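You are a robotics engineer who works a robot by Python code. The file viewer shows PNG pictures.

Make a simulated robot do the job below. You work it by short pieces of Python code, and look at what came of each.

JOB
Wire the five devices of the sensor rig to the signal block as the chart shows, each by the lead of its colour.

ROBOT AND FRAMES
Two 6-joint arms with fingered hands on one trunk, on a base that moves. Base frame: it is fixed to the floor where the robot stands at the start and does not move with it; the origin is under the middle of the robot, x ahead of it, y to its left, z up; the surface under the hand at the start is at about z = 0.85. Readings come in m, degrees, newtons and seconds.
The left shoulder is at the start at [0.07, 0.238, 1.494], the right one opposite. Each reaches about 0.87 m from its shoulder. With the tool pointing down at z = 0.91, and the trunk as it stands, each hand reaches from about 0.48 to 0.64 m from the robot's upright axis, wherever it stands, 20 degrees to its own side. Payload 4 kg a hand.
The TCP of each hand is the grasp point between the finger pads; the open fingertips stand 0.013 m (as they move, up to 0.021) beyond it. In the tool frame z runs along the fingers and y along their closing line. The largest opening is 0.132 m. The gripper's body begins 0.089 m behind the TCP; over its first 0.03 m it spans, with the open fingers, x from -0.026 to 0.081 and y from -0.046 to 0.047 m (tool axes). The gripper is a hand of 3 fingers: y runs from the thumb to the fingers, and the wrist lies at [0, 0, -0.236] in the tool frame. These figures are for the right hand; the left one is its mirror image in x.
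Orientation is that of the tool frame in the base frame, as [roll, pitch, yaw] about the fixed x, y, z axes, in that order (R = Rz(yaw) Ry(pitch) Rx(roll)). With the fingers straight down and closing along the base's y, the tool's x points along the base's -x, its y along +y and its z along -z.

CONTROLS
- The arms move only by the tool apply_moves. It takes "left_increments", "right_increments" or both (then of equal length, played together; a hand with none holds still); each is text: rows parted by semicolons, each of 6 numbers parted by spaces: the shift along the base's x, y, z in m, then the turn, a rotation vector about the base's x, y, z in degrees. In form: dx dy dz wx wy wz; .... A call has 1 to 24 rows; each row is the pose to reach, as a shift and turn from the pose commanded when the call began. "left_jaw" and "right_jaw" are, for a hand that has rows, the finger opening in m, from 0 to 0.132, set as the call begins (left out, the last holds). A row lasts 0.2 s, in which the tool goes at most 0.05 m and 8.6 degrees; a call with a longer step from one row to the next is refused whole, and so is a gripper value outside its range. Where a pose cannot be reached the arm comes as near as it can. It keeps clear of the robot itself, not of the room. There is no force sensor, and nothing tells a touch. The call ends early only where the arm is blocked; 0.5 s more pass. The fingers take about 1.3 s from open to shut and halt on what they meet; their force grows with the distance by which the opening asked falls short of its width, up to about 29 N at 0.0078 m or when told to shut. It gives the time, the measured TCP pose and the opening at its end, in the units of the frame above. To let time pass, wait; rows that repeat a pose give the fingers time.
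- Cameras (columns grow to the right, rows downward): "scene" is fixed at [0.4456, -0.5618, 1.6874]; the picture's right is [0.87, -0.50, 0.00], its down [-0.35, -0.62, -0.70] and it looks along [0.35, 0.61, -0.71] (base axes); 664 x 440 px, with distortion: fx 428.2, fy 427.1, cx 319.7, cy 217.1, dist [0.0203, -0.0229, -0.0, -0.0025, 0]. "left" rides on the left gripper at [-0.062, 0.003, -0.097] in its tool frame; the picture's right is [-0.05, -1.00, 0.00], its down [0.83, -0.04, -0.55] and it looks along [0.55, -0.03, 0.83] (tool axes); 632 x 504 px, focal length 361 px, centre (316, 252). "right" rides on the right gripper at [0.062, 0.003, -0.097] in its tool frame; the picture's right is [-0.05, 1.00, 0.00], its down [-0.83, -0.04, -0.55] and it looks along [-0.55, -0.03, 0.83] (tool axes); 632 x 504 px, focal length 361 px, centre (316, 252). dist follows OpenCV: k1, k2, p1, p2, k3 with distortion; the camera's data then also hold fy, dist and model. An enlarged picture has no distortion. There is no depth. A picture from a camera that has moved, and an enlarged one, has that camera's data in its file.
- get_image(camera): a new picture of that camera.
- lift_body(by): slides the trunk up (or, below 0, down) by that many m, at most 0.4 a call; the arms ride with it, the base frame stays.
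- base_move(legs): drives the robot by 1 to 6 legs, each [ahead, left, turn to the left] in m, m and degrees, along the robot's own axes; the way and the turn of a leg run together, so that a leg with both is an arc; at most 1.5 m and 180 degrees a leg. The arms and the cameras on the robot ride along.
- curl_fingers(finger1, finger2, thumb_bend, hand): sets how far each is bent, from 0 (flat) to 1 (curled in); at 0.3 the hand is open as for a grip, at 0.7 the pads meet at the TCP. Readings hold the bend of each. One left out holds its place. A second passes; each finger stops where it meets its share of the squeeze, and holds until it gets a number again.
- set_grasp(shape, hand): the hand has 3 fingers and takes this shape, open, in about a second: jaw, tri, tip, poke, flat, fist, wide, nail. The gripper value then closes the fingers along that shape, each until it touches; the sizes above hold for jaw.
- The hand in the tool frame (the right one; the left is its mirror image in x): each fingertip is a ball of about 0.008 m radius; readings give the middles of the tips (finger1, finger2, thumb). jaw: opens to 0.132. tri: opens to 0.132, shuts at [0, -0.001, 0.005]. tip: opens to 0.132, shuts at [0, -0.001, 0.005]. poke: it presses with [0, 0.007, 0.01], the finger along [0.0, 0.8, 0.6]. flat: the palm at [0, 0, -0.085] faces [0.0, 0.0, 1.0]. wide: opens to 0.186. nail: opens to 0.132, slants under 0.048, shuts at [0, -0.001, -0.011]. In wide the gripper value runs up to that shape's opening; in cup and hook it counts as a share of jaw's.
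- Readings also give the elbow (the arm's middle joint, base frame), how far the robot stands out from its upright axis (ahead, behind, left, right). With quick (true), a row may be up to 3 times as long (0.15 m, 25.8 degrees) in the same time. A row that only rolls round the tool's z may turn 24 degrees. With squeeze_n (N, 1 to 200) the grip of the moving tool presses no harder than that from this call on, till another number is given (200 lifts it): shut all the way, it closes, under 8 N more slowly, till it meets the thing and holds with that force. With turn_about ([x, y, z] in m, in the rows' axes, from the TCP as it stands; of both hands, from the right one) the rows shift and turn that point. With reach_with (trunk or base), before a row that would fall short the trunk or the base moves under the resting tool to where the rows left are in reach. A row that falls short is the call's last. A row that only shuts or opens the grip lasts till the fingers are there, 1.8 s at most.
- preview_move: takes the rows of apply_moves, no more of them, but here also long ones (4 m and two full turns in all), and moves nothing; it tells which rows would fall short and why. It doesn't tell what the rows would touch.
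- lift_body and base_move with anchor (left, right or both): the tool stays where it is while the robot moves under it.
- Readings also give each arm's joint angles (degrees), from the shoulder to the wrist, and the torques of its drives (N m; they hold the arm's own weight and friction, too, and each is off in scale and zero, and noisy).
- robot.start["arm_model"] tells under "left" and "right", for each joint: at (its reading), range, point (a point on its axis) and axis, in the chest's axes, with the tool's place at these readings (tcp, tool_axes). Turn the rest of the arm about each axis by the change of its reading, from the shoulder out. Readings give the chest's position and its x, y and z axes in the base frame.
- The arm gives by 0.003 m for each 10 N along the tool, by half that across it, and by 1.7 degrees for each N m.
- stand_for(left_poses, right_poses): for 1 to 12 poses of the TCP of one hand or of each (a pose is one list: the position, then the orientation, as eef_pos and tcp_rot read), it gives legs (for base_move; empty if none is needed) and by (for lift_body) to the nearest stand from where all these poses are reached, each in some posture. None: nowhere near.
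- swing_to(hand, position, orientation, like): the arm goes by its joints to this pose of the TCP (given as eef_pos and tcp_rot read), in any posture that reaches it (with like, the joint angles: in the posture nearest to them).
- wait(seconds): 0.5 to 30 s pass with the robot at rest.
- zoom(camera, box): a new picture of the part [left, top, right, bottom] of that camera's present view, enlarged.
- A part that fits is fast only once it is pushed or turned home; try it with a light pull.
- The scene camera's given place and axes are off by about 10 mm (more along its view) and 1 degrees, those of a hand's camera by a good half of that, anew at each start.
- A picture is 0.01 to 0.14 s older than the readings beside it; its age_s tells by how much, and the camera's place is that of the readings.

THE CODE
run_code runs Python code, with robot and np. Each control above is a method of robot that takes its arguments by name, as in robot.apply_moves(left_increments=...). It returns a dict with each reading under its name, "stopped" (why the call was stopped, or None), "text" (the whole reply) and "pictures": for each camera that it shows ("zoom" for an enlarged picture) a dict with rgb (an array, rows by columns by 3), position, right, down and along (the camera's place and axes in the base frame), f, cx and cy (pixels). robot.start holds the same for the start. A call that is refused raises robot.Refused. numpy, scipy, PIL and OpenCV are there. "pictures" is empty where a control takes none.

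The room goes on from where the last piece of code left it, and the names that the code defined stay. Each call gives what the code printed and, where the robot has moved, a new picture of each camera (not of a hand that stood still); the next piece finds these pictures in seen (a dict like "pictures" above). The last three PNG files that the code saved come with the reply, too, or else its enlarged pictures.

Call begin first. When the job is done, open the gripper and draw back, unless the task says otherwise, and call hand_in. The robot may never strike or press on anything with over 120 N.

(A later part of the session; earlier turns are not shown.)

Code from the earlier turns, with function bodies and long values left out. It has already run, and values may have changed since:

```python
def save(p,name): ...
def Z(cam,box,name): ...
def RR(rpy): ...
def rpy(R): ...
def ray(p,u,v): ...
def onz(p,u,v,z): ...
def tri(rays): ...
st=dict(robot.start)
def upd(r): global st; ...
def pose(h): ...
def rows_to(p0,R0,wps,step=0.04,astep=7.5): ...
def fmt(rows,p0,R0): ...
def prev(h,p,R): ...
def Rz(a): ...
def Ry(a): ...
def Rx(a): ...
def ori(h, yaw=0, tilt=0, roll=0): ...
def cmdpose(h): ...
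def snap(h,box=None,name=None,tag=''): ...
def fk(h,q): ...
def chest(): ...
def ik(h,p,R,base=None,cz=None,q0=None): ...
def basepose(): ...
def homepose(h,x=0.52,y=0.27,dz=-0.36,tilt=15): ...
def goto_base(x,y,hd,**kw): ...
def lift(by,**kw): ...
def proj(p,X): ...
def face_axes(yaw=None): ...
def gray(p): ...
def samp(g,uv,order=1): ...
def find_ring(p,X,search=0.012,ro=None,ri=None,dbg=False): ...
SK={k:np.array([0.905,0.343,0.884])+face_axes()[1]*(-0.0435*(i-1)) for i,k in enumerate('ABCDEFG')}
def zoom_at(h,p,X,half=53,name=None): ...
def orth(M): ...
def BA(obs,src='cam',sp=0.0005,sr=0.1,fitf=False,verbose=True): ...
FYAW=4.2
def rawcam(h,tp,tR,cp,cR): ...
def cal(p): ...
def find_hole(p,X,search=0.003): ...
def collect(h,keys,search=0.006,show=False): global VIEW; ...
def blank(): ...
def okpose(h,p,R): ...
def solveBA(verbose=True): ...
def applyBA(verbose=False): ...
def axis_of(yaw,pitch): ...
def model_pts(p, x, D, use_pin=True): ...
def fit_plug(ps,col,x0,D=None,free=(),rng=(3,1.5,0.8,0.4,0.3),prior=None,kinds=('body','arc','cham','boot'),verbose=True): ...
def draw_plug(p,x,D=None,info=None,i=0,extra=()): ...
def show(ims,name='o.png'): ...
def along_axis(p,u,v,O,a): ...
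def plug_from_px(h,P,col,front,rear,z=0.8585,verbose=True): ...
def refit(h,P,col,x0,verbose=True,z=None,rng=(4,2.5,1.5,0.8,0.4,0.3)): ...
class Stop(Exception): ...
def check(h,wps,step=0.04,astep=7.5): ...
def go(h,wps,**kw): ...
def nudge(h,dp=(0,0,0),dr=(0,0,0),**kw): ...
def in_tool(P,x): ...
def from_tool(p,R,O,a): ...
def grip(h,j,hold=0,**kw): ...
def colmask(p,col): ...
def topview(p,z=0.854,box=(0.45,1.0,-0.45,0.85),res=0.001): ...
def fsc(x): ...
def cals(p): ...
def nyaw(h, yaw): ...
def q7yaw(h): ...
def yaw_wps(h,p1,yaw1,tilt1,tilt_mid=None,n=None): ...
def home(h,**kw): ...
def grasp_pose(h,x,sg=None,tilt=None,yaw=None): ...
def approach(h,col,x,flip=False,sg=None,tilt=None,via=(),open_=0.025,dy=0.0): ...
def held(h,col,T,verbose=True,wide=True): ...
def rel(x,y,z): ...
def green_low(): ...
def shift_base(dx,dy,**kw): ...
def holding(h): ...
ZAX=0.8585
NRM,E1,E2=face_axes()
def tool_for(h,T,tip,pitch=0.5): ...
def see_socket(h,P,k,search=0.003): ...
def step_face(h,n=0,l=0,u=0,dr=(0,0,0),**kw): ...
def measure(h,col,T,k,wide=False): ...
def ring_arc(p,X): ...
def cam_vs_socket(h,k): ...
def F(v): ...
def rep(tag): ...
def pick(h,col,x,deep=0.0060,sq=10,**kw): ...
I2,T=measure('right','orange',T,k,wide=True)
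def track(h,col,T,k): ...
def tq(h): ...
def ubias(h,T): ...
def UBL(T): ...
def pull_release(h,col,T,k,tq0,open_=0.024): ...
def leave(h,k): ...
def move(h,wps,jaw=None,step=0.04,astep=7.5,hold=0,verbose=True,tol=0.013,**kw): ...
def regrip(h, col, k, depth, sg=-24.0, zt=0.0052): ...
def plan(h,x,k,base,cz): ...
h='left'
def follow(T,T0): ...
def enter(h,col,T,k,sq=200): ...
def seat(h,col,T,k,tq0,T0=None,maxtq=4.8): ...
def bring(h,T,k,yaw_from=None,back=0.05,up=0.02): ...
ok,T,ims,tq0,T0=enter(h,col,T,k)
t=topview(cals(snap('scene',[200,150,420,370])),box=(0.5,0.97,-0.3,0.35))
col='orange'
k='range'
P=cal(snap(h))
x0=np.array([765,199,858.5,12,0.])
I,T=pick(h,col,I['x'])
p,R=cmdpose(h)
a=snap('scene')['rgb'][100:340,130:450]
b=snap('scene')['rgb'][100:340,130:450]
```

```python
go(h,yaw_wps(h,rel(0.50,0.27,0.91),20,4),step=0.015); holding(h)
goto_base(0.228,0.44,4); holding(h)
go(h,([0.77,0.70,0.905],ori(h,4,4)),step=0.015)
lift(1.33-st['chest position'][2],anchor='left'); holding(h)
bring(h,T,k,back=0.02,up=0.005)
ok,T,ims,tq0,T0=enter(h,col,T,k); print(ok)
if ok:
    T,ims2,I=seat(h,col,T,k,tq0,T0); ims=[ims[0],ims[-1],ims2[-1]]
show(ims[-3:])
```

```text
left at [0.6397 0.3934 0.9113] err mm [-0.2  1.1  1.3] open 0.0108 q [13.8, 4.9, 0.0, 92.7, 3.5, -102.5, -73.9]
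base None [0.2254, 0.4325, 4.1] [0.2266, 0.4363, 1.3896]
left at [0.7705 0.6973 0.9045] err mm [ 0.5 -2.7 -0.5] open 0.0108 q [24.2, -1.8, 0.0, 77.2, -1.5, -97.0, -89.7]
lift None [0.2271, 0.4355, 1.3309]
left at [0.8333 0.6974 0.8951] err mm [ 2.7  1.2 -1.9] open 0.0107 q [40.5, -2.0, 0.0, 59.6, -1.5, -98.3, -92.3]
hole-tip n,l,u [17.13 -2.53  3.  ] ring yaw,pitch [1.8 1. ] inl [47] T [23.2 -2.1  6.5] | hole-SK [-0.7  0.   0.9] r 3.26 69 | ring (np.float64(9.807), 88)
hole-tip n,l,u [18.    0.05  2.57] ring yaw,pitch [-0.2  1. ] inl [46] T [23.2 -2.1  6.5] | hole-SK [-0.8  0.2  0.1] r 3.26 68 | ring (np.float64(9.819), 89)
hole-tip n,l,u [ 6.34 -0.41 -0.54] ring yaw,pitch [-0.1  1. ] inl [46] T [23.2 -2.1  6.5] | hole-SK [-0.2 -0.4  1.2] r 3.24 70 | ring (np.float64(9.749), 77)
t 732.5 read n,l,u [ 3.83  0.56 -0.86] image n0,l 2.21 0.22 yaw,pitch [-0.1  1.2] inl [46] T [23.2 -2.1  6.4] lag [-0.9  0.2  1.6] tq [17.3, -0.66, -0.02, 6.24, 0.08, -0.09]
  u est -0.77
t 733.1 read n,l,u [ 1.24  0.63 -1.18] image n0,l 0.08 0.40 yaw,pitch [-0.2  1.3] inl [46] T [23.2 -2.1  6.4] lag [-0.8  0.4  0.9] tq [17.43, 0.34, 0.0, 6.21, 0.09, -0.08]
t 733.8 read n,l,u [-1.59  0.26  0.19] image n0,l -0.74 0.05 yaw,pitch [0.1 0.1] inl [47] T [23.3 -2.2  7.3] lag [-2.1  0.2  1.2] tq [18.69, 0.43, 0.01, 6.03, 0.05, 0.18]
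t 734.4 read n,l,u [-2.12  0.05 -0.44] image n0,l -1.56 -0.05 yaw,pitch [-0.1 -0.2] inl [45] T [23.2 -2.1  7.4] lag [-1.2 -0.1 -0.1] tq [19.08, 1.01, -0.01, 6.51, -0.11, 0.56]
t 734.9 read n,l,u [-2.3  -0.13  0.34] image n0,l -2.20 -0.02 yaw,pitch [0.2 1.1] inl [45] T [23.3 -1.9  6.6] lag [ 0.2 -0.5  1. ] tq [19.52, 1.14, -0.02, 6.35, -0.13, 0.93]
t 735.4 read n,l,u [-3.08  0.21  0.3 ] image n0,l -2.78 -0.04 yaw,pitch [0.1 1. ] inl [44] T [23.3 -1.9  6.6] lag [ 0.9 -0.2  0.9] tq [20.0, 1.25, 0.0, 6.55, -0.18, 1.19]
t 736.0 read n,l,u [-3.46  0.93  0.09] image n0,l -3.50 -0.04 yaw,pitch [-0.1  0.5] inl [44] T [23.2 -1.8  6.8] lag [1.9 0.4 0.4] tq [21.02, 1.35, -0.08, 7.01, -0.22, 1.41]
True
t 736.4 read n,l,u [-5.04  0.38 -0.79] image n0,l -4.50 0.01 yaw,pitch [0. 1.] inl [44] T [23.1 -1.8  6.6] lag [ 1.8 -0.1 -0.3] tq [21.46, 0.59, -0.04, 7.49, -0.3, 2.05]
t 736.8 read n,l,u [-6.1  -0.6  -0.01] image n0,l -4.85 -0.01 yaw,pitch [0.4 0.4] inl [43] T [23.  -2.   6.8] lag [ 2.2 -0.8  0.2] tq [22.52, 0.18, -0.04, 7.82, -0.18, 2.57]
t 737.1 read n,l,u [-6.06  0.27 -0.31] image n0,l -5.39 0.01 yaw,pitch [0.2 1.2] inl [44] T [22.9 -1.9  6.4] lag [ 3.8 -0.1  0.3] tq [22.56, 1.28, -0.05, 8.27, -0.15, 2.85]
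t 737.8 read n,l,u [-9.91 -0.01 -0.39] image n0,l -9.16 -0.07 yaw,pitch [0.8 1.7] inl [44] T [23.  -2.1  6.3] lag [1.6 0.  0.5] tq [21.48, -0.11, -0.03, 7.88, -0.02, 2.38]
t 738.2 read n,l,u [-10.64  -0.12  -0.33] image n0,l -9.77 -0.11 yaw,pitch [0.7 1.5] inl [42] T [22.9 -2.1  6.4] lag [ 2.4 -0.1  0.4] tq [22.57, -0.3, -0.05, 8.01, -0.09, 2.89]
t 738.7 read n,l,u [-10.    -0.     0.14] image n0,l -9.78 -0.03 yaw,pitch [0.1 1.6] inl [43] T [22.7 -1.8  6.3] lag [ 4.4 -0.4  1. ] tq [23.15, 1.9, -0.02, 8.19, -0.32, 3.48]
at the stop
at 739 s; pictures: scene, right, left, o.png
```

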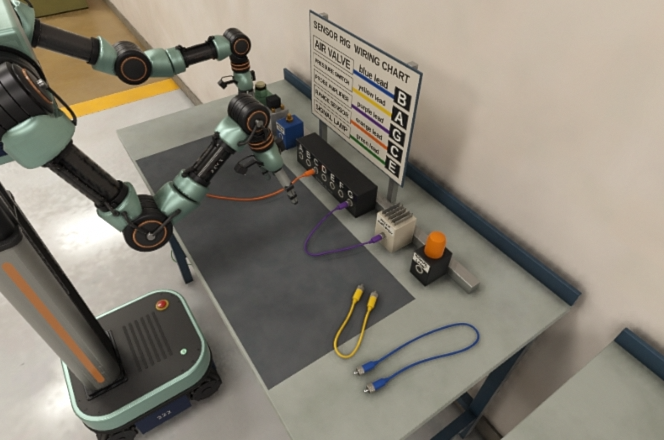

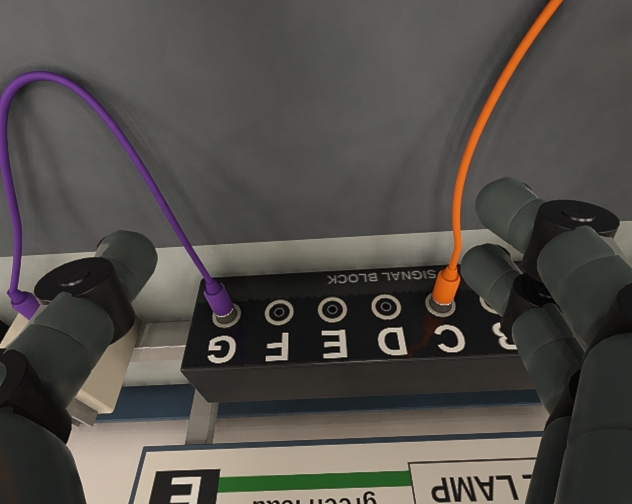

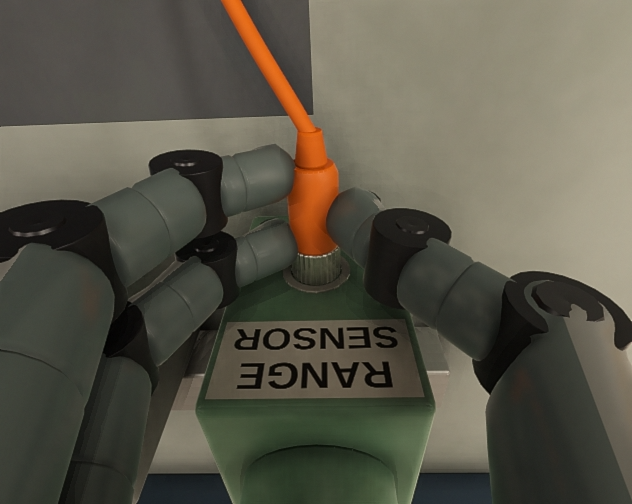

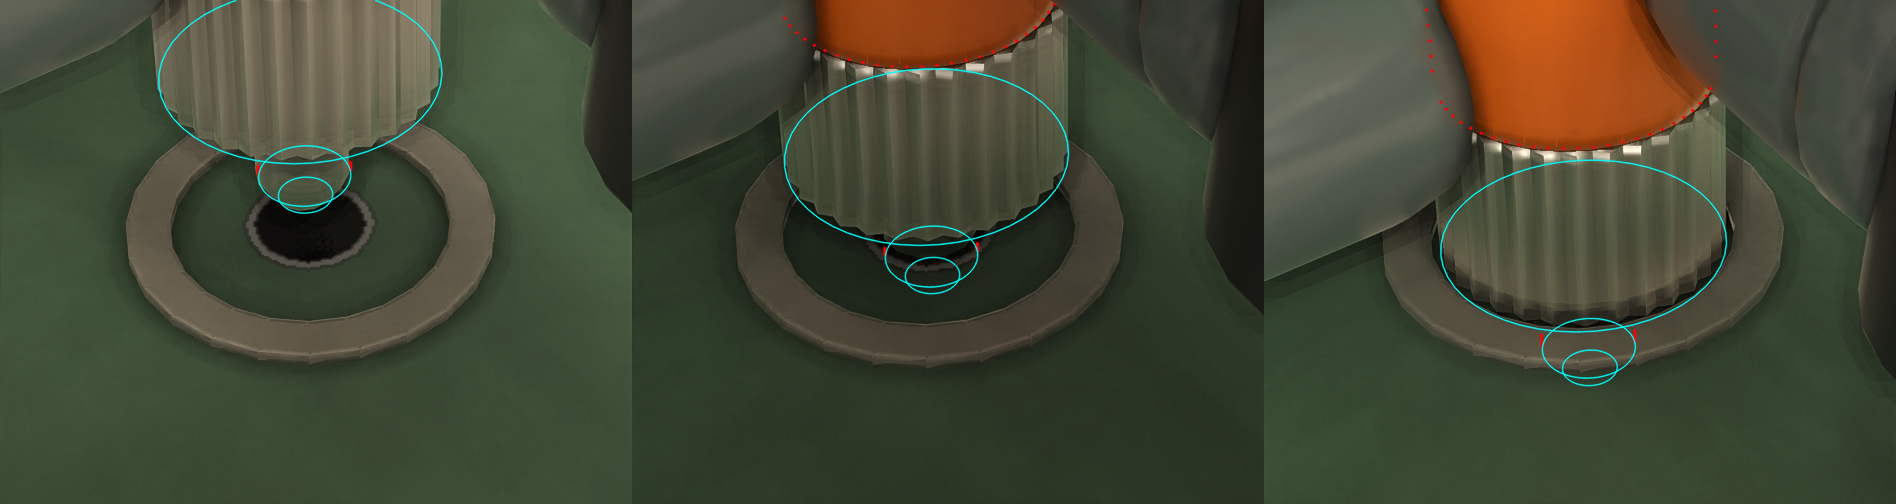

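```python
I,T=pull_release(h,col,T,k,tq0)
a=leave(h,k)
p,R=cmdpose(h); go(h,[(p-NRM*0.02,ori(h,4,12))]); home(h)
h='right'; k='C'
R=ori(h,FYAW,2); gp=SK[k]-NRM*0.026+[0,0,0.0055]
print(ik(h,gp+NRM*0.01,R))
p,_=cmdpose(h)
go(h,[(gp-NRM*0.03+[0,0,0.05],ori(h,FYAW,8)),(gp-NRM*0.004+[0,0,0.03],R)],jaw=0.03)
go(h,(gp-NRM*0.004+[0,0,0.004],R),step=0.008)
I,T,tq0=regrip(h,col,k,9.5)
T,ims2,I=seat(h,col,T,k,tq0)
I,T=pull_release(h,col,T,k,tq0)
b=leave(h,k)
show([a,ims2[-1],b])
```

```text
t 739.4 read n,l,u [-9.68 -0.51  0.71] image n0,l -9.57 -0.04 yaw,pitch [-0.   0.6] inl [45] T [23.4 -1.8  7.1] lag [-1.7 -1.   0.8] tq [18.21, 1.38, -0.07, 6.17, -0.39, 0.1]
t 739.9 read n,l,u [-9.66 -0.54  0.7 ] image n0,l -9.58 -0.05 yaw,pitch [-0.   0.7] inl [42] T [23.5 -1.8  7.1] lag [-2.8 -1.1  0.9] tq [16.35, 1.0, -0.04, 5.49, -0.42, -0.49]
t 740.3 read n,l,u [-9.57 -0.66  0.31] image n0,l -9.53 -0.07 yaw,pitch [0.  0.6] inl [43] T [23.6 -1.9  7.2] lag [-3.9 -1.1  0.4] tq [15.77, 0.22, -0.06, 4.99, -0.15, -1.09]
t 742.2 read n,l,u [-10.17  -0.23   0.37] image n0,l -10.10 0.02 yaw,pitch [-0.2  1.3] inl [87] T [24.9 -1.8  6.4] lag [-1.7 -0.9  1.3] tq [18.63, -0.46, -0.01, 5.99, 0.11, -0.01]
left at [0.8271 0.6966 0.9401] err mm [ 0.1  0.8 -2.5] open 0.0229 q [32.5, -2.6, 0.0, 80.7, -2.5, -100.9, -89.8]
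left at [0.7248 0.7408 0.9687] err mm [ 0.   1.8 -2.5] open 0.0229 q [16.0, 7.7, 0.0, 110.8, 8.2, -111.5, -87.0]
(array([ 49.,  -6.,  43.,  -4., -91., -86.]), 0.0)
right at [0.8801 0.3005 0.9244] err mm [-1.6 -0.7 -2.1] open 0.034 q [46.0, -6.3, 0.0, 55.1, -4.6, -99.2, -86.6]
right at [0.8797 0.3018 0.8994] err mm [-2.   0.6 -1.1] open 0.0293 q [45.4, -6.2, 0.0, 51.4, -4.6, -94.7, -86.3]
plug [912.42 303.54 889.99   5.08   0.46] sd [0.1  0.03 0.19 0.07 0.47] inl [89] of [91] med [0.023] {}
 regrip offset [ 8.1  0.1 -2.9] [-0.1  0.  -0. ]
plug [913.26 303.43 889.71   5.06   0.45] sd [0.07 0.02 0.14 0.06 0.37] inl [91] of [91] med [0.016] {}
 regrip offset [-1.7 -0.3 -0.4] [-0.1 -0.  -0. ]
plug [913.43 303.94 890.87   5.13   0.47] sd [0.08 0.02 0.14 0.06 0.38] inl [90] of [91] med [0.016] {}
 regrip offset [ 0.8 -0.  -1.2] [-0.1  0.  -0.1]
plug [913.35 303.31 889.94   5.06   0.35] sd [0.07 0.03 0.14 0.07 0.38] inl [90] of [91] med [0.019] {}
plug [913.38 303.47 889.93   3.28   0.66] sd [0.1  0.04 0.17 0.08 0.6 ] inl [46] of [55] med [0.015] {}
  in tool [-23.7782   0.1486   6.7901] [-0.9996 -0.0183  0.0237] open 0.01
t 752.5 read n,l,u [-10.74   0.19   0.95] image n0,l -9.58 0.12 yaw,pitch [-0.9  0.6] inl [46] T [-23.8   0.1   6.8] lag [-0.5  0.   0.1] tq [17.78, -1.89, -0.79, 6.36, -0.04, 0.22]
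t 753.0 read n,l,u [-10.95   0.19   1.12] image n0,l -9.55 0.14 yaw,pitch [-0.9  0.5] inl [48] T [-23.6   0.    6.9] lag [ 0.6 -0.1  0.1] tq [18.93, -2.2, -0.87, 7.4, -0.17, 0.91]
t 753.4 read n,l,u [-10.94   0.26   1.17] image n0,l -9.53 0.14 yaw,pitch [-1.   0.3] inl [45] T [-23.3  -0.1   6.8] lag [ 2.  -0.2  0.1] tq [20.42, -2.62, -0.8, 8.24, -0.07, 1.56]
t 754.0 read n,l,u [-10.62   0.54   0.48] image n0,l -9.56 0.11 yaw,pitch [-0.9  0.7] inl [45] T [-23.2  -0.1   6.6] lag [ 3.8  0.1 -0.3] tq [20.2, -1.98, -0.69, 8.03, -0.02, 2.08]
t 754.4 read n,l,u [-10.64  -0.87   0.55] image n0,l -9.63 -0.04 yaw,pitch [-0.6  0.9] inl [45] T [-22.8   0.    6.4] lag [ 5.  -1.1 -0. ] tq [21.38, -1.58, -1.11, 8.66, -0.17, 3.02]
at the stop
t 755.6 read n,l,u [-10.89  -0.33   0.65] image n0,l -9.56 0.17 yaw,pitch [-1.1  0.4] inl [45] T [-23.8  -0.2   7. ] lag [-0.  -0.9 -0.4] tq [16.3, -3.74, -0.76, 6.61, 0.17, -0.24]
t 756.3 read n,l,u [-10.56   0.15   1.16] image n0,l -9.52 0.15 yaw,pitch [-1.4  0.7] inl [45] T [-24.1  -0.5   7. ] lag [-0.7 -0.7  0.2] tq [14.89, -3.74, -0.87, 5.55, 0.17, -0.9]
t 758.5 read n,l,u [-10.28   0.38   1.  ] image n0,l -9.77 -0.06 yaw,pitch [-1.3  1.5] inl [86] T [-24.2  -0.5   6.7] lag [ 1.4 -0.5  0.4] tq [17.05, -2.29, -1.15, 6.48, -0.1, 0.15]
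at 761 s; pictures: scene, right, left, o.png
```

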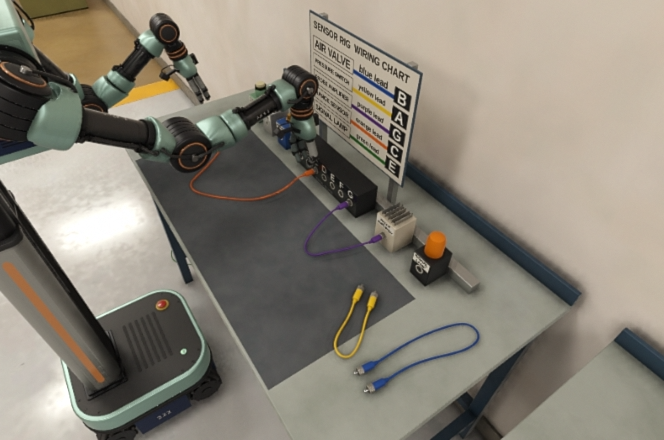

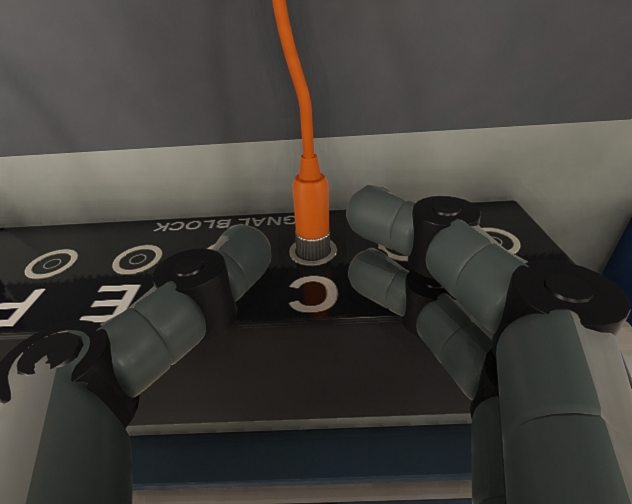

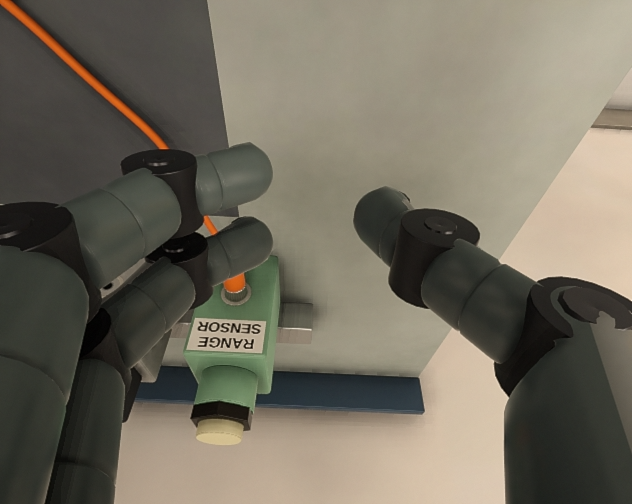

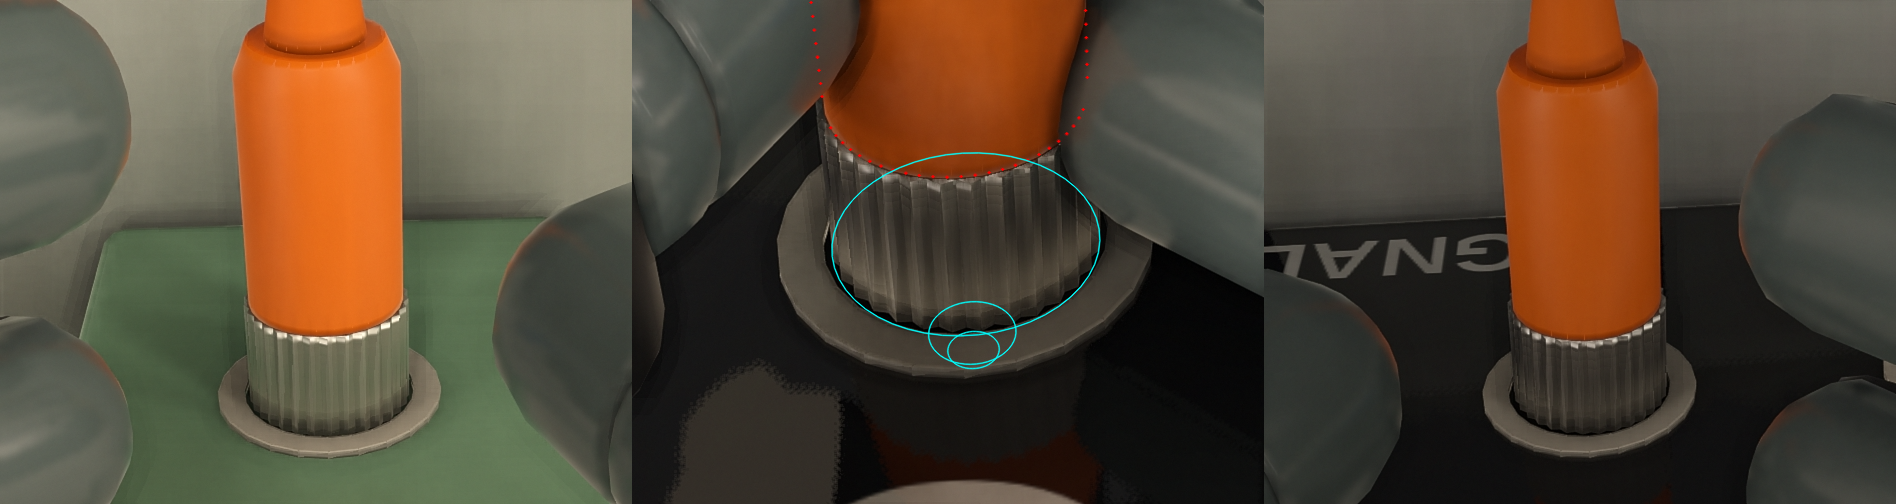

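```python
p,R=cmdpose(h); go(h,[(p-NRM*0.02,ori(h,4,12))]); home(h)
lift(1.40-st['chest position'][2])
goto_base(0.20,-0.16,-15)
h='left'; col='yellow'; k='pres'
go(h,([0.78,-0.10,0.96],ori(h,20,5)),jaw=0.05)
```

```text
right at [0.8606 0.3014 0.9397] err mm [ 0.6  2.  -1.3] open 0.0238 q [33.6, -8.2, 0.0, 78.2, -7.9, -99.6, -88.6]
right at [0.7648 0.2004 0.9725] err mm [ 1.4  0.  -0.4] open 0.0238 q [16.5, 8.6, 0.0, 110.7, 9.5, -111.7, -86.8]
lift None [0.2256, 0.4357, 1.3961]
base None [0.194, -0.1659, -15.7] [0.1981, -0.1694, 1.3957]
left at [ 0.7789 -0.0998  0.962 ] err mm [-1.1  0.2  2. ] open 0.0495 q [22.6, -4.6, 0.0, 88.6, -7.8, -107.0, -55.5]
at 770 s; pictures: scene, right, left
```

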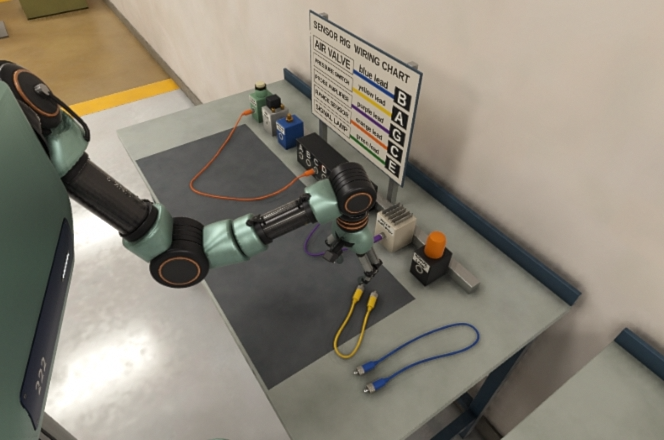

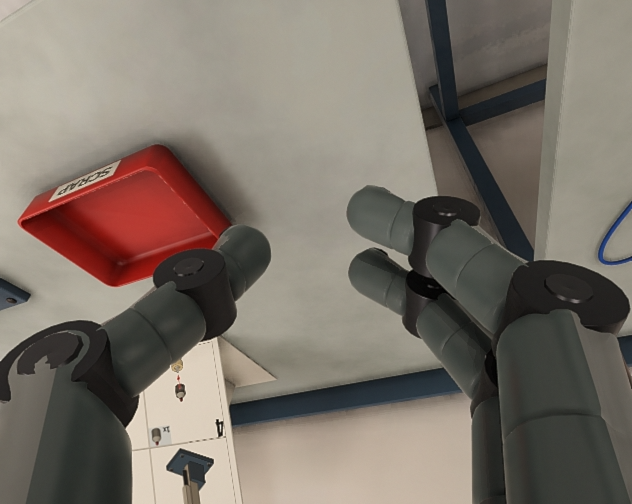

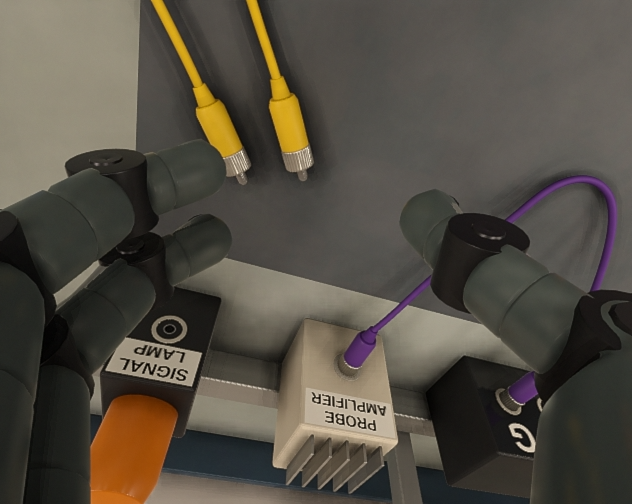

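```python
P=cal(snap(h))
I=plug_from_px(h,P,col,(301,167),(284,97),z=ZAX)
I,T=pick(h,col,I['x'],open_=0.023,sq=12)
hd=basepose()[2]
go(h,[([0.79,-0.10,0.97],ori(h,25,8)),([0.77,-0.10,1.08],ori(h,5,25)),([0.76,-0.09,1.18],ori(h,hd,40)),([0.76,-0.08,1.27],ori(h,hd,52))],step=0.016,astep=4); holding(h)
I2,T=held(h,col,T,wide=False)
show([I['im'],I2['im']])
```

```text
plug [812.14 -95.46 859.85  35.99   1.17] sd [0.06 0.04 0.22 0.09 0.45] inl [83] of [91] med [0.009] {}
plug [812.56 -96.96 859.74  35.97   1.09] sd [0.04 0.04 0.16 0.05 0.41] inl [82] of [91] med [0.009] {}
plug [811.82 -96.75 859.43  36.12   1.28] sd [0.04 0.04 0.15 0.05 0.39] inl [83] of [91] med [0.012] {}
plug [813.36 -96.88 859.48  36.1    1.15] sd [0.04 0.04 0.15 0.05 0.4 ] inl [82] of [91] med [0.017] {}
tcp [ 0.795  -0.1106  0.8656] in tool [22.7648 -0.3642  6.8111] [ 1.     -0.003   0.0094] 0.0216
 deeper: tcp z 0.8638 T [22.0041 -0.9861  6.1881]
 deeper: tcp z 0.8639 T [22.4028 -0.4291  6.014 ]
plug [813.48 -97.25 891.48  37.37   0.95] sd [0.07 0.04 0.19 0.07 0.58] inl [49] of [57] med [0.013] {}
  in tool [22.2235 -0.2725  6.1218] [ 0.9996 -0.0264  0.0131] open 0.0109
 tips [[-0.0117, 0.0127, 0.0048], [0.0124, 0.013, 0.0055], [0.0002, -0.013, 0.0036]]
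left hand would fall short: row 2, 3, 4 (row 2: the arm would meet the robot's body; short by 0.056 m and 14.0 degrees; another posture of the arm reaches the last pose; with reach_with the robot looks for a place from which the rows are in reach)
left fingertips at the last pose, as now bent (base frame): [[0.752, -0.093, 1.258], [0.766, -0.097, 1.277], [0.766, -0.07, 1.268]]
Traceback (most recent call last):
  File "code91", line 6, in <module>
    go(h,[([0.79,-0.10,0.97],ori(h,25,8)),([0.77,-0.10,1.08],ori(h,5,25)),([0.76,-0.09,1.18],ori(h,hd,40)),([0.76,-0.08,1.27],ori(h,hd,52))],step=0.016,astep=4); holding(h)
    ~~^^^^^^^^^^^^^^^^^^^^^^^^^^^^^^^^^^^^^^^^^^^^^^^^^^^^^^^^^^^^^^^^^^^^^^^^^^^^^^^^^^^^^^^^^^^^^^^^^^^^^^^^^^^^^^^^^^^^^^^^^^^^^^^^^^^^^^^^^^^^^^^^^^^^^^^^^^
  File "code23", line 11, in go
    if not ok: print(t); raise Stop('unreachable')
                         ^^^^^^^^^^^^^^^^^^^^^^^^^
Stop: unreachable
at 781 s; pictures: scene, left, 1491_zoom.png, 1494_zoom.png, 1498_zoom.png
```

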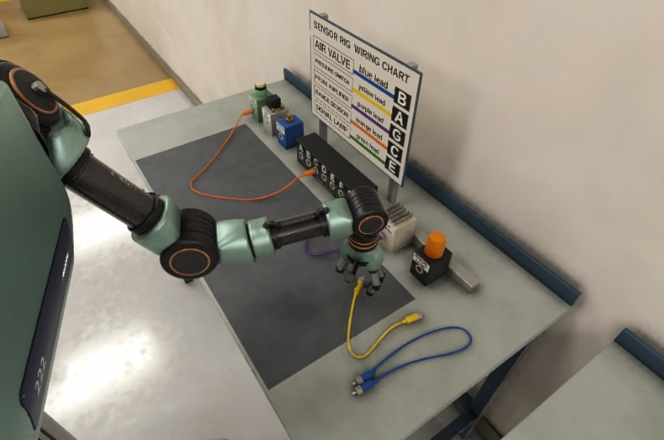

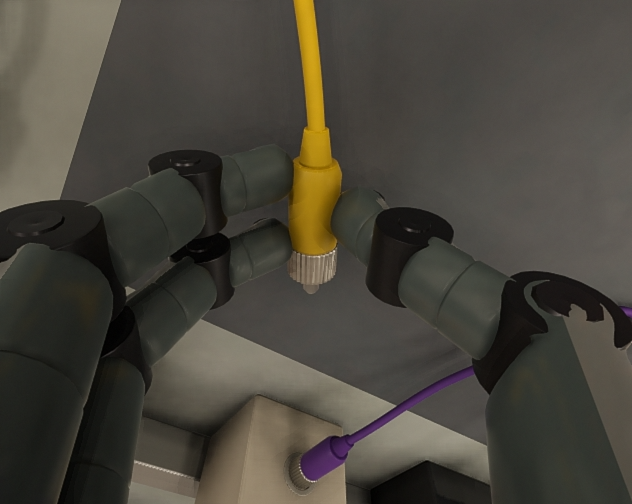

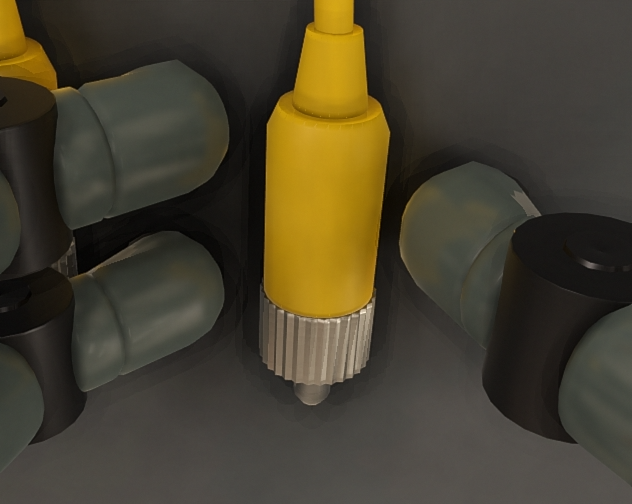

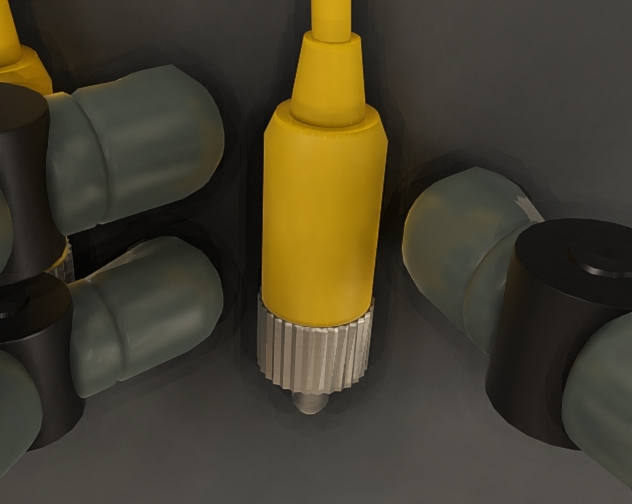

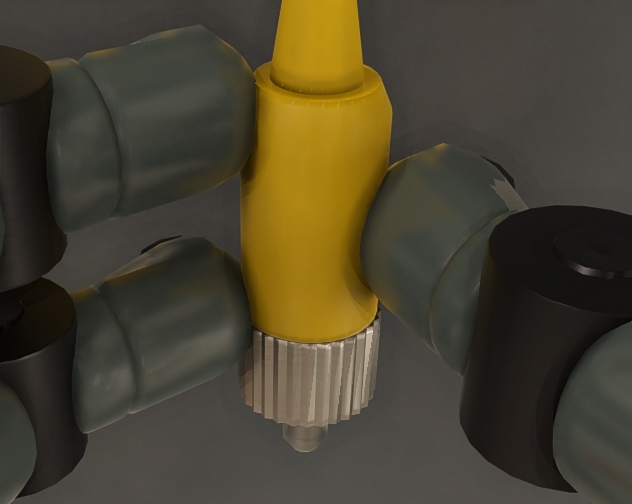

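```python
go(h,[([0.79,-0.08,0.97],ori(h,10,8)),([0.78,-0.05,1.08],ori(h,-8,25)),([0.77,-0.04,1.18],ori(h,hd,40)),([0.77,-0.04,1.27],ori(h,hd,52))],step=0.018,astep=4.5); holding(h)
I2,T=held(h,col,T,wide=False)
s=snap('scene',[260,150,500,400])
show([I2['im'],s['rgb']])
```

```text
left at [ 0.7704 -0.04    1.2685] err mm [ 0.4  0.  -1.5] open 0.0109 q [22.3, 26.7, 0.0, 142.0, 24.3, -107.6, -68.3]
plug [ 788.82  -44.07 1282.51  -13.92   53.02] sd [0.24 0.08 0.16 0.14 0.74] inl [48] of [56] med [0.021] {}
  in tool [22.9052 -0.2972  6.3867] [ 0.9997 -0.0177 -0.0178] open 0.0109
at 791 s; pictures: scene, left, o.png
```

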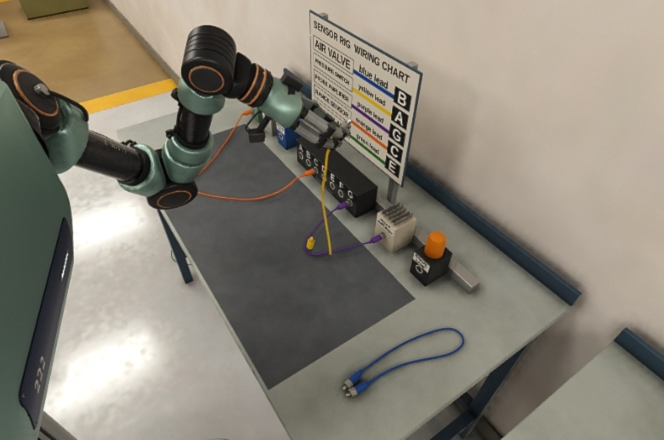

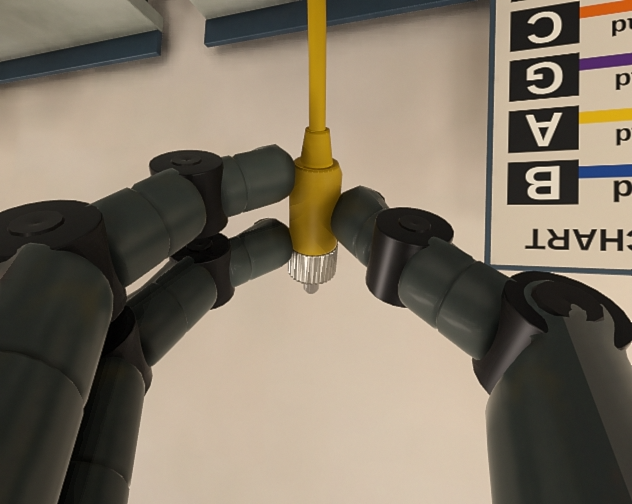

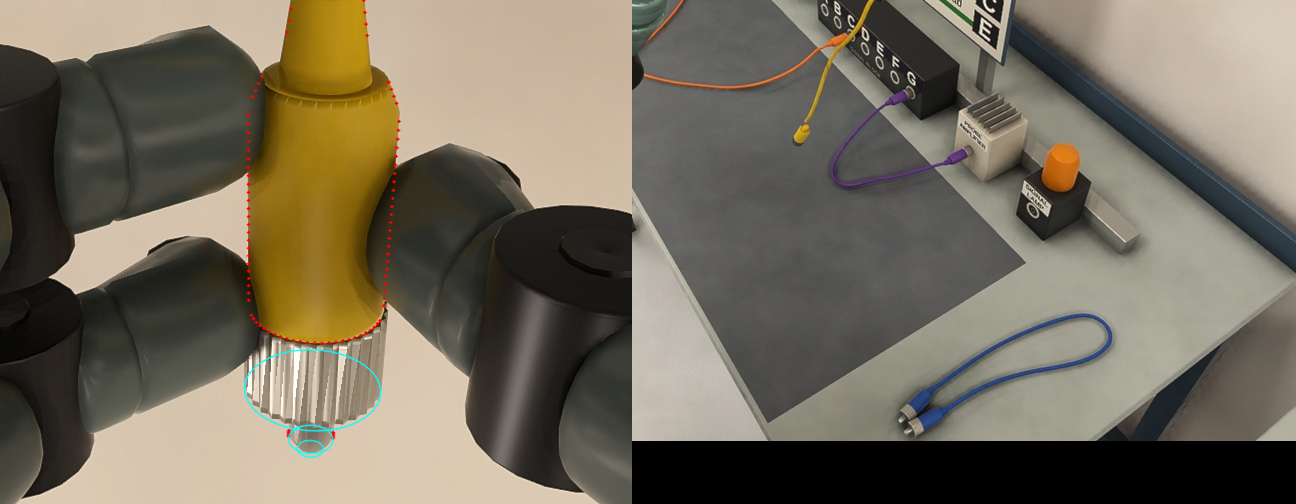

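```python
lift(0.05); holding(h)
goto_base(0.11,0.0,4); holding(h)
print(pose(h)[0]); plan('left',np.array([800,500,858,4,0]),'pres',[0.24,0.245,4],1.33)
upd(robot.wait(seconds=3))
ims=[snap('scene')['rgb'][100:340,130:450]]
go(h,[([0.615,0.31,1.25],ori(h,4,48)),([0.64,0.33,1.20],ori(h,4,40))],step=0.012,astep=3); holding(h)
ims.append(snap('scene')['rgb'][100:340,130:450])
shift_base(0.05,0.07)
p,R=cmdpose(h); go(h,(p+[0,0,-0.09],ori(h,4,25)),step=0.015,astep=4); holding(h)
ims.append(snap('scene')['rgb'][100:340,130:450])
shift_base(0.07,0.08)
p,R=cmdpose(h); go(h,(p+[0.01,0,-0.13],ori(h,4,8)),step=0.015,astep=4); holding(h)
ims.append(snap('scene')['rgb'][100:340,130:450]); print(pose(h)[0],basepose())
show(ims)
```

```text
lift None [0.198, -0.1725, 1.4459]
base None [0.1087, -0.0044, 4.4] [0.1115, -0.0027, 1.4457]
[0.6046 0.3146 1.318 ]
[0.24, 0.245, 4] 1.33 above (array([  27.,   -4.,   87.,   -3., -112.,  -90.]), 0.0) grasp [  24.   -3.   80.   -3. -103.  -89.] in (array([ 49.,  -2.,  44.,  -1., -91., -88.]), 0.0) leave (array([  43.,   -2.,   65.,   -2., -106.,  -89.]), 0.0)
left at [0.6391 0.3284 1.2009] err mm [-0.9 -1.6  0.9] open 0.0109 q [15.1, 19.5, 0.0, 126.5, 18.1, -99.6, -78.6]
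base None [0.1612 0.0657 4.5   ]
left at [0.6918 0.3987 1.1105] err mm [-1.1 -3.3  0.7] open 0.0109 q [16.2, 12.9, 0.0, 112.3, 13.1, -103.0, -85.6]
base None [0.2307 0.1499 4.3   ]
left at [0.771 0.477 0.979] err mm [-1.3 -2.8  0. ] open 0.0109 q [21.7, 7.1, 0.0, 83.3, 6.9, -96.8, -91.6]
[0.771 0.477 0.979] [0.2305 0.1497 4.3   ]
at 814 s; pictures: scene, right, left, o.png
```

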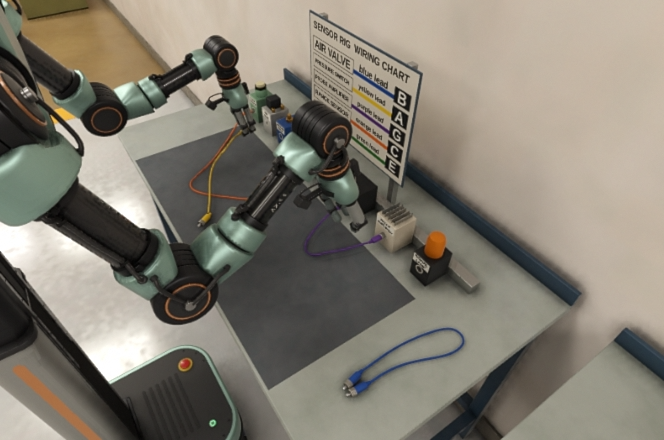

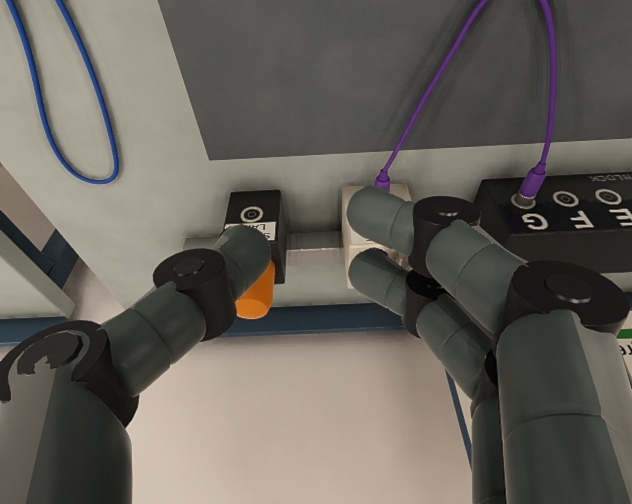

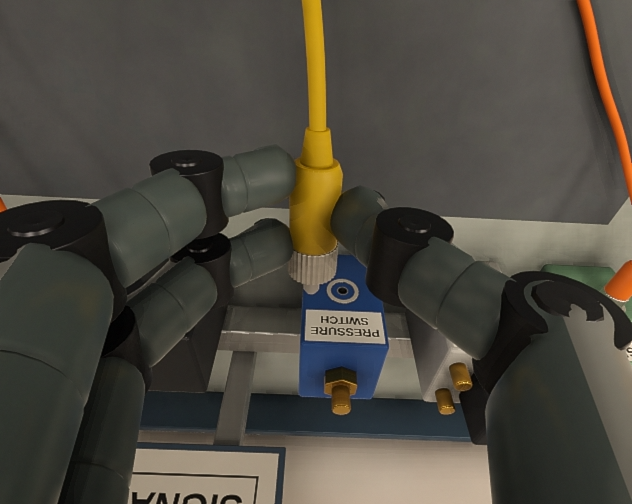

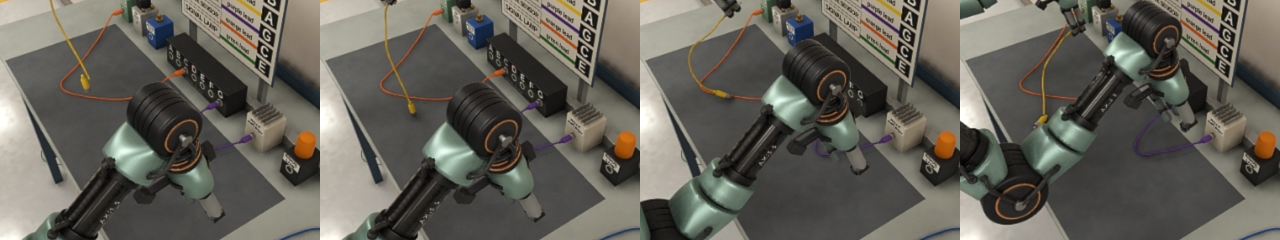

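```python
shift_base(0.012,0.04); holding(h)
lift(-0.05); lift(1.33-st['chest position'][2],anchor='left'); holding(h)
print(ik(h,SK[k]-NRM*0.012+[0,0,0.007],ori(h,FYAW,2)))
bring(h,T,k,back=0.02,up=0.005)
ok,T,ims,tq0,T0=enter(h,col,T,k); print(ok)
if ok:
    T,ims2,I=seat(h,col,T,k,tq0,T0); ims=[ims[0],ims[-1],ims2[-1]]
show(ims[-3:])
```

```text
base None [0.2395 0.1857 4.5   ]
lift None [0.247, 0.1874, 1.3988]
lift None [0.2473, 0.1859, 1.3301]
(array([ 52.,   3.,  39.,   2., -89., -93.]), 0.0)
left at [0.8452 0.5061 0.898 ] err mm [ 0.6 -1.   0.4] open 0.011 q [42.4, 3.7, 0.0, 57.4, 2.7, -100.0, -93.3]
hole-tip n,l,u [19.6   0.41 -0.14] ring yaw,pitch [-0.  -1.1] inl [42] T [22.5  0.   6.7] | hole-SK [-0.7 -0.7  0.1] r 3.27 69 | ring (np.float64(9.81), 85)
hole-tip n,l,u [8.05 0.17 1.58] ring yaw,pitch [-0.2 -0.7] inl [42] T [22.6  0.   6.6] | hole-SK [-0.6 -0.5  1.3] r 3.26 70 | ring (np.float64(9.813), 74)
t 827.0 read n,l,u [2.65 1.68 0.64] image n0,l 3.54 0.75 yaw,pitch [ 0.  -0.8] inl [43] T [22.6 -0.   6.6] lag [0.5 2.  1.7] tq [17.69, 0.96, -0.05, 6.25, 0.1, -0.14]
  u est 0.98
t 827.5 read n,l,u [-0.05  0.3  -0.35] image n0,l 0.49 -0.00 yaw,pitch [ 0.  -0.6] inl [43] T [22.6 -0.   6.6] lag [0.4 1.2 1.5] tq [18.71, 1.58, 0.02, 5.84, 0.1, -0.01]
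t 828.6 read n,l,u [-0.97  0.3  -0.  ] image n0,l -0.10 -0.03 yaw,pitch [ 0.2 -3.1] inl [42] T [22.9 -0.1  8.2] lag [ 1.2  1.4 -0.3] tq [19.51, 0.68, -0.02, 6.42, 0.11, 0.15]
t 830.9 read n,l,u [-2.55  0.52  0.24] image n0,l -1.32 -0.03 yaw,pitch [-0.1 -1.6] inl [42] T [22.7 -0.   7.5] lag [ 1.   1.4 -0.2] tq [20.0, 2.2, -0.09, 6.41, -0.05, 0.62]
t 831.3 read n,l,u [-3.42  0.05  0.32] image n0,l -2.60 -0.05 yaw,pitch [-0.2 -1.5] inl [44] T [22.6 -0.1  7.5] lag [ 1.5  1.  -0.7] tq [20.52, 1.4, -0.1, 6.8, -0.12, 1.13]
t 831.9 read n,l,u [-3.66 -0.02  0.35] image n0,l -2.68 -0.05 yaw,pitch [-0.2 -1.4] inl [44] T [22.6 -0.   7.4] lag [ 2.7  0.9 -1.1] tq [21.17, 2.33, -0.02, 6.99, -0.07, 1.48]
t 832.3 read n,l,u [-4.26 -0.05  0.8 ] image n0,l -3.58 -0.05 yaw,pitch [-0.   0.4] inl [44] T [22.6 -0.1  6.6] lag [ 3.7  0.9 -0.2] tq [20.56, 1.28, -0.02, 7.3, -0.1, 1.47]
True
t 832.9 read n,l,u [-4.66 -0.06  0.06] image n0,l -3.97 -0.05 yaw,pitch [-0.3 -0.7] inl [44] T [22.5  0.1  7. ] lag [ 4.7  0.7 -1.5] tq [22.06, 2.4, -0.02, 7.26, -0.16, 1.89]
t 833.4 read n,l,u [-6.28  0.33  0.62] image n0,l -4.80 -0.05 yaw,pitch [ 0.  -0.1] inl [45] T [22.4 -0.1  6.7] lag [ 4.6  1.3 -0.7] tq [22.8, 1.01, -0.01, 8.04, -0.07, 2.61]
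t 833.8 read n,l,u [-6.47  1.07  0.41] image n0,l -5.20 -0.03 yaw,pitch [0.1 0. ] inl [44] T [22.3 -0.1  6.6] lag [ 5.9  2.1 -0.7] tq [23.59, 0.75, -0.02, 8.31, -0.01, 3.04]
t 834.5 read n,l,u [-9.57 -0.04  0.22] image n0,l -8.76 0.01 yaw,pitch [0.3 0.7] inl [44] T [22.4 -0.2  6.4] lag [ 4.6  1.2 -0.6] tq [21.69, 0.91, 0.04, 8.04, 0.05, 2.36]
t 835.7 read n,l,u [-10.94  -0.13  -0.39] image n0,l -10.07 0.05 yaw,pitch [0.3 0.8] inl [45] T [22.3 -0.2  6.3] lag [ 4.7  1.  -1.1] tq [22.51, 0.55, -0.05, 8.05, 0.08, 2.84]
t 836.1 read n,l,u [-10.94  -0.18  -0.31] image n0,l -10.01 0.04 yaw,pitch [0.2 0.4] inl [44] T [22.2 -0.2  6.4] lag [ 6.2  0.9 -1.2] tq [23.33, 0.46, -0.04, 8.31, 0.09, 3.22]
at the stop
at 836 s; pictures: scene, right, left, o.png
```

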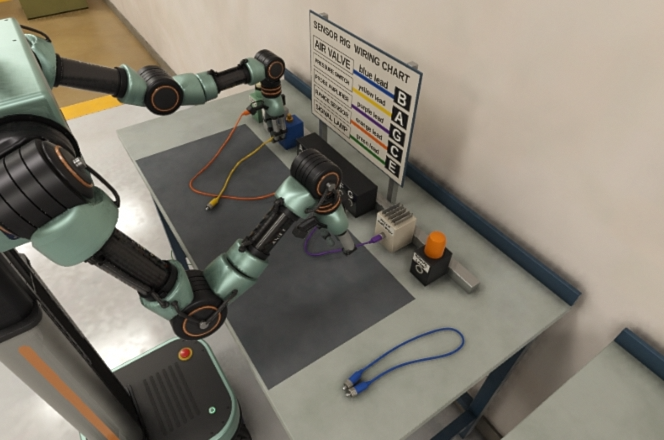

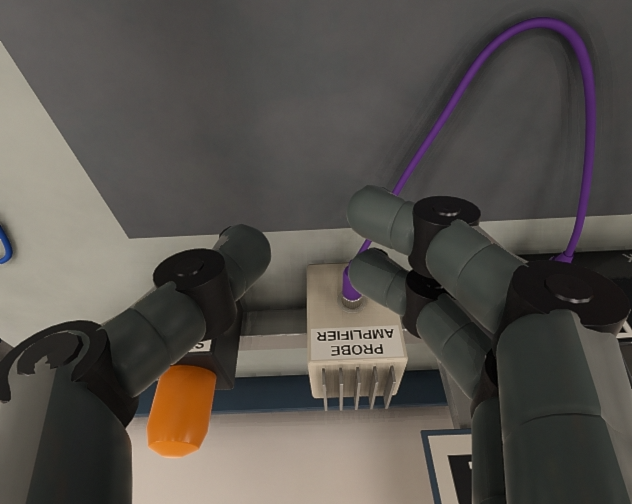

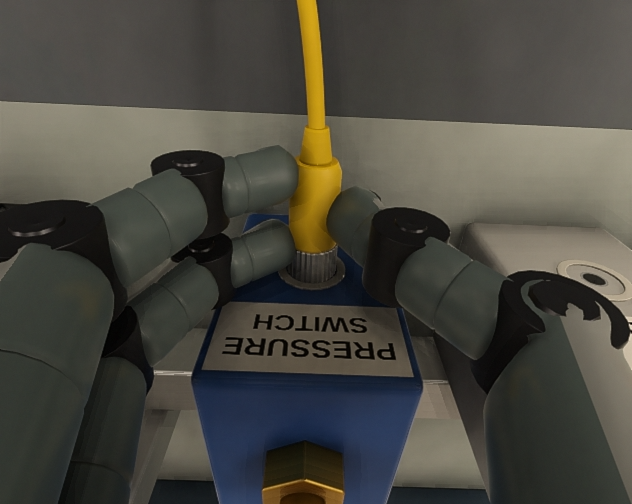

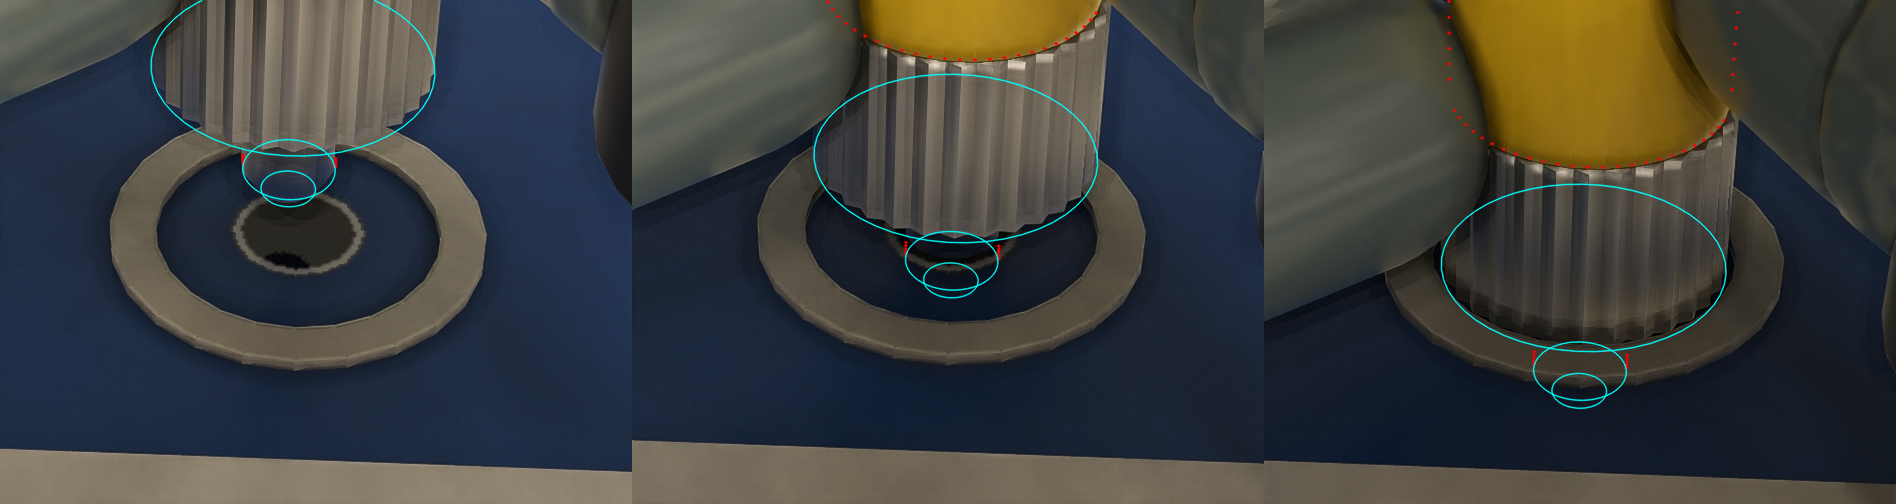

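```python
I,T=pull_release(h,col,T,k,tq0)
a=leave(h,k)
p,R=cmdpose(h); go(h,[(p-NRM*0.02,ori(h,4,12))]); home(h)
lift(0.09)
S=cals(snap('scene',[170,150,280,223])); t=topview(cals(snap('scene',[150,90,340,240])),box=(0.45,0.95,0.2,0.8))
show([a,S['rgb'],t])
```

```text
t 836.7 read n,l,u [-10.99   0.25  -0.01] image n0,l -10.09 0.06 yaw,pitch [0.2 0.3] inl [45] T [22.6 -0.2  6.7] lag [ 0.   1.4 -1.1] tq [19.12, 0.95, -0.09, 6.47, 0.31, 0.84]
t 837.8 read n,l,u [-10.36   0.77   0.41] image n0,l -9.62 0.03 yaw,pitch [0.3 0.3] inl [43] T [23.2 -0.3  6.9] lag [-0.   2.  -0.7] tq [15.85, 1.73, 0.02, 4.65, 0.1, -1.11]
t 840.4 read n,l,u [-10.35   0.66  -0.53] image n0,l -10.17 0.10 yaw,pitch [-0.5  1.5] inl [86] T [23.  -0.   6.4] lag [ 1.4  1.5 -1.1] tq [19.16, 0.57, 0.0, 6.09, 0.06, -0.13]
left at [0.8449 0.5058 0.9434] err mm [-1.3 -2.6  1.5] open 0.0246 q [33.8, 4.7, 0.0, 79.1, 4.3, -101.0, -91.2]
left at [0.735  0.4929 0.9702] err mm [-1.6 -2.6  0.6] open 0.0246 q [15.3, 7.4, 0.0, 112.7, 7.9, -112.5, -87.2]
lift None [0.2465, 0.1877, 1.4156]
at 846 s; pictures: scene, right, left, o.png
```

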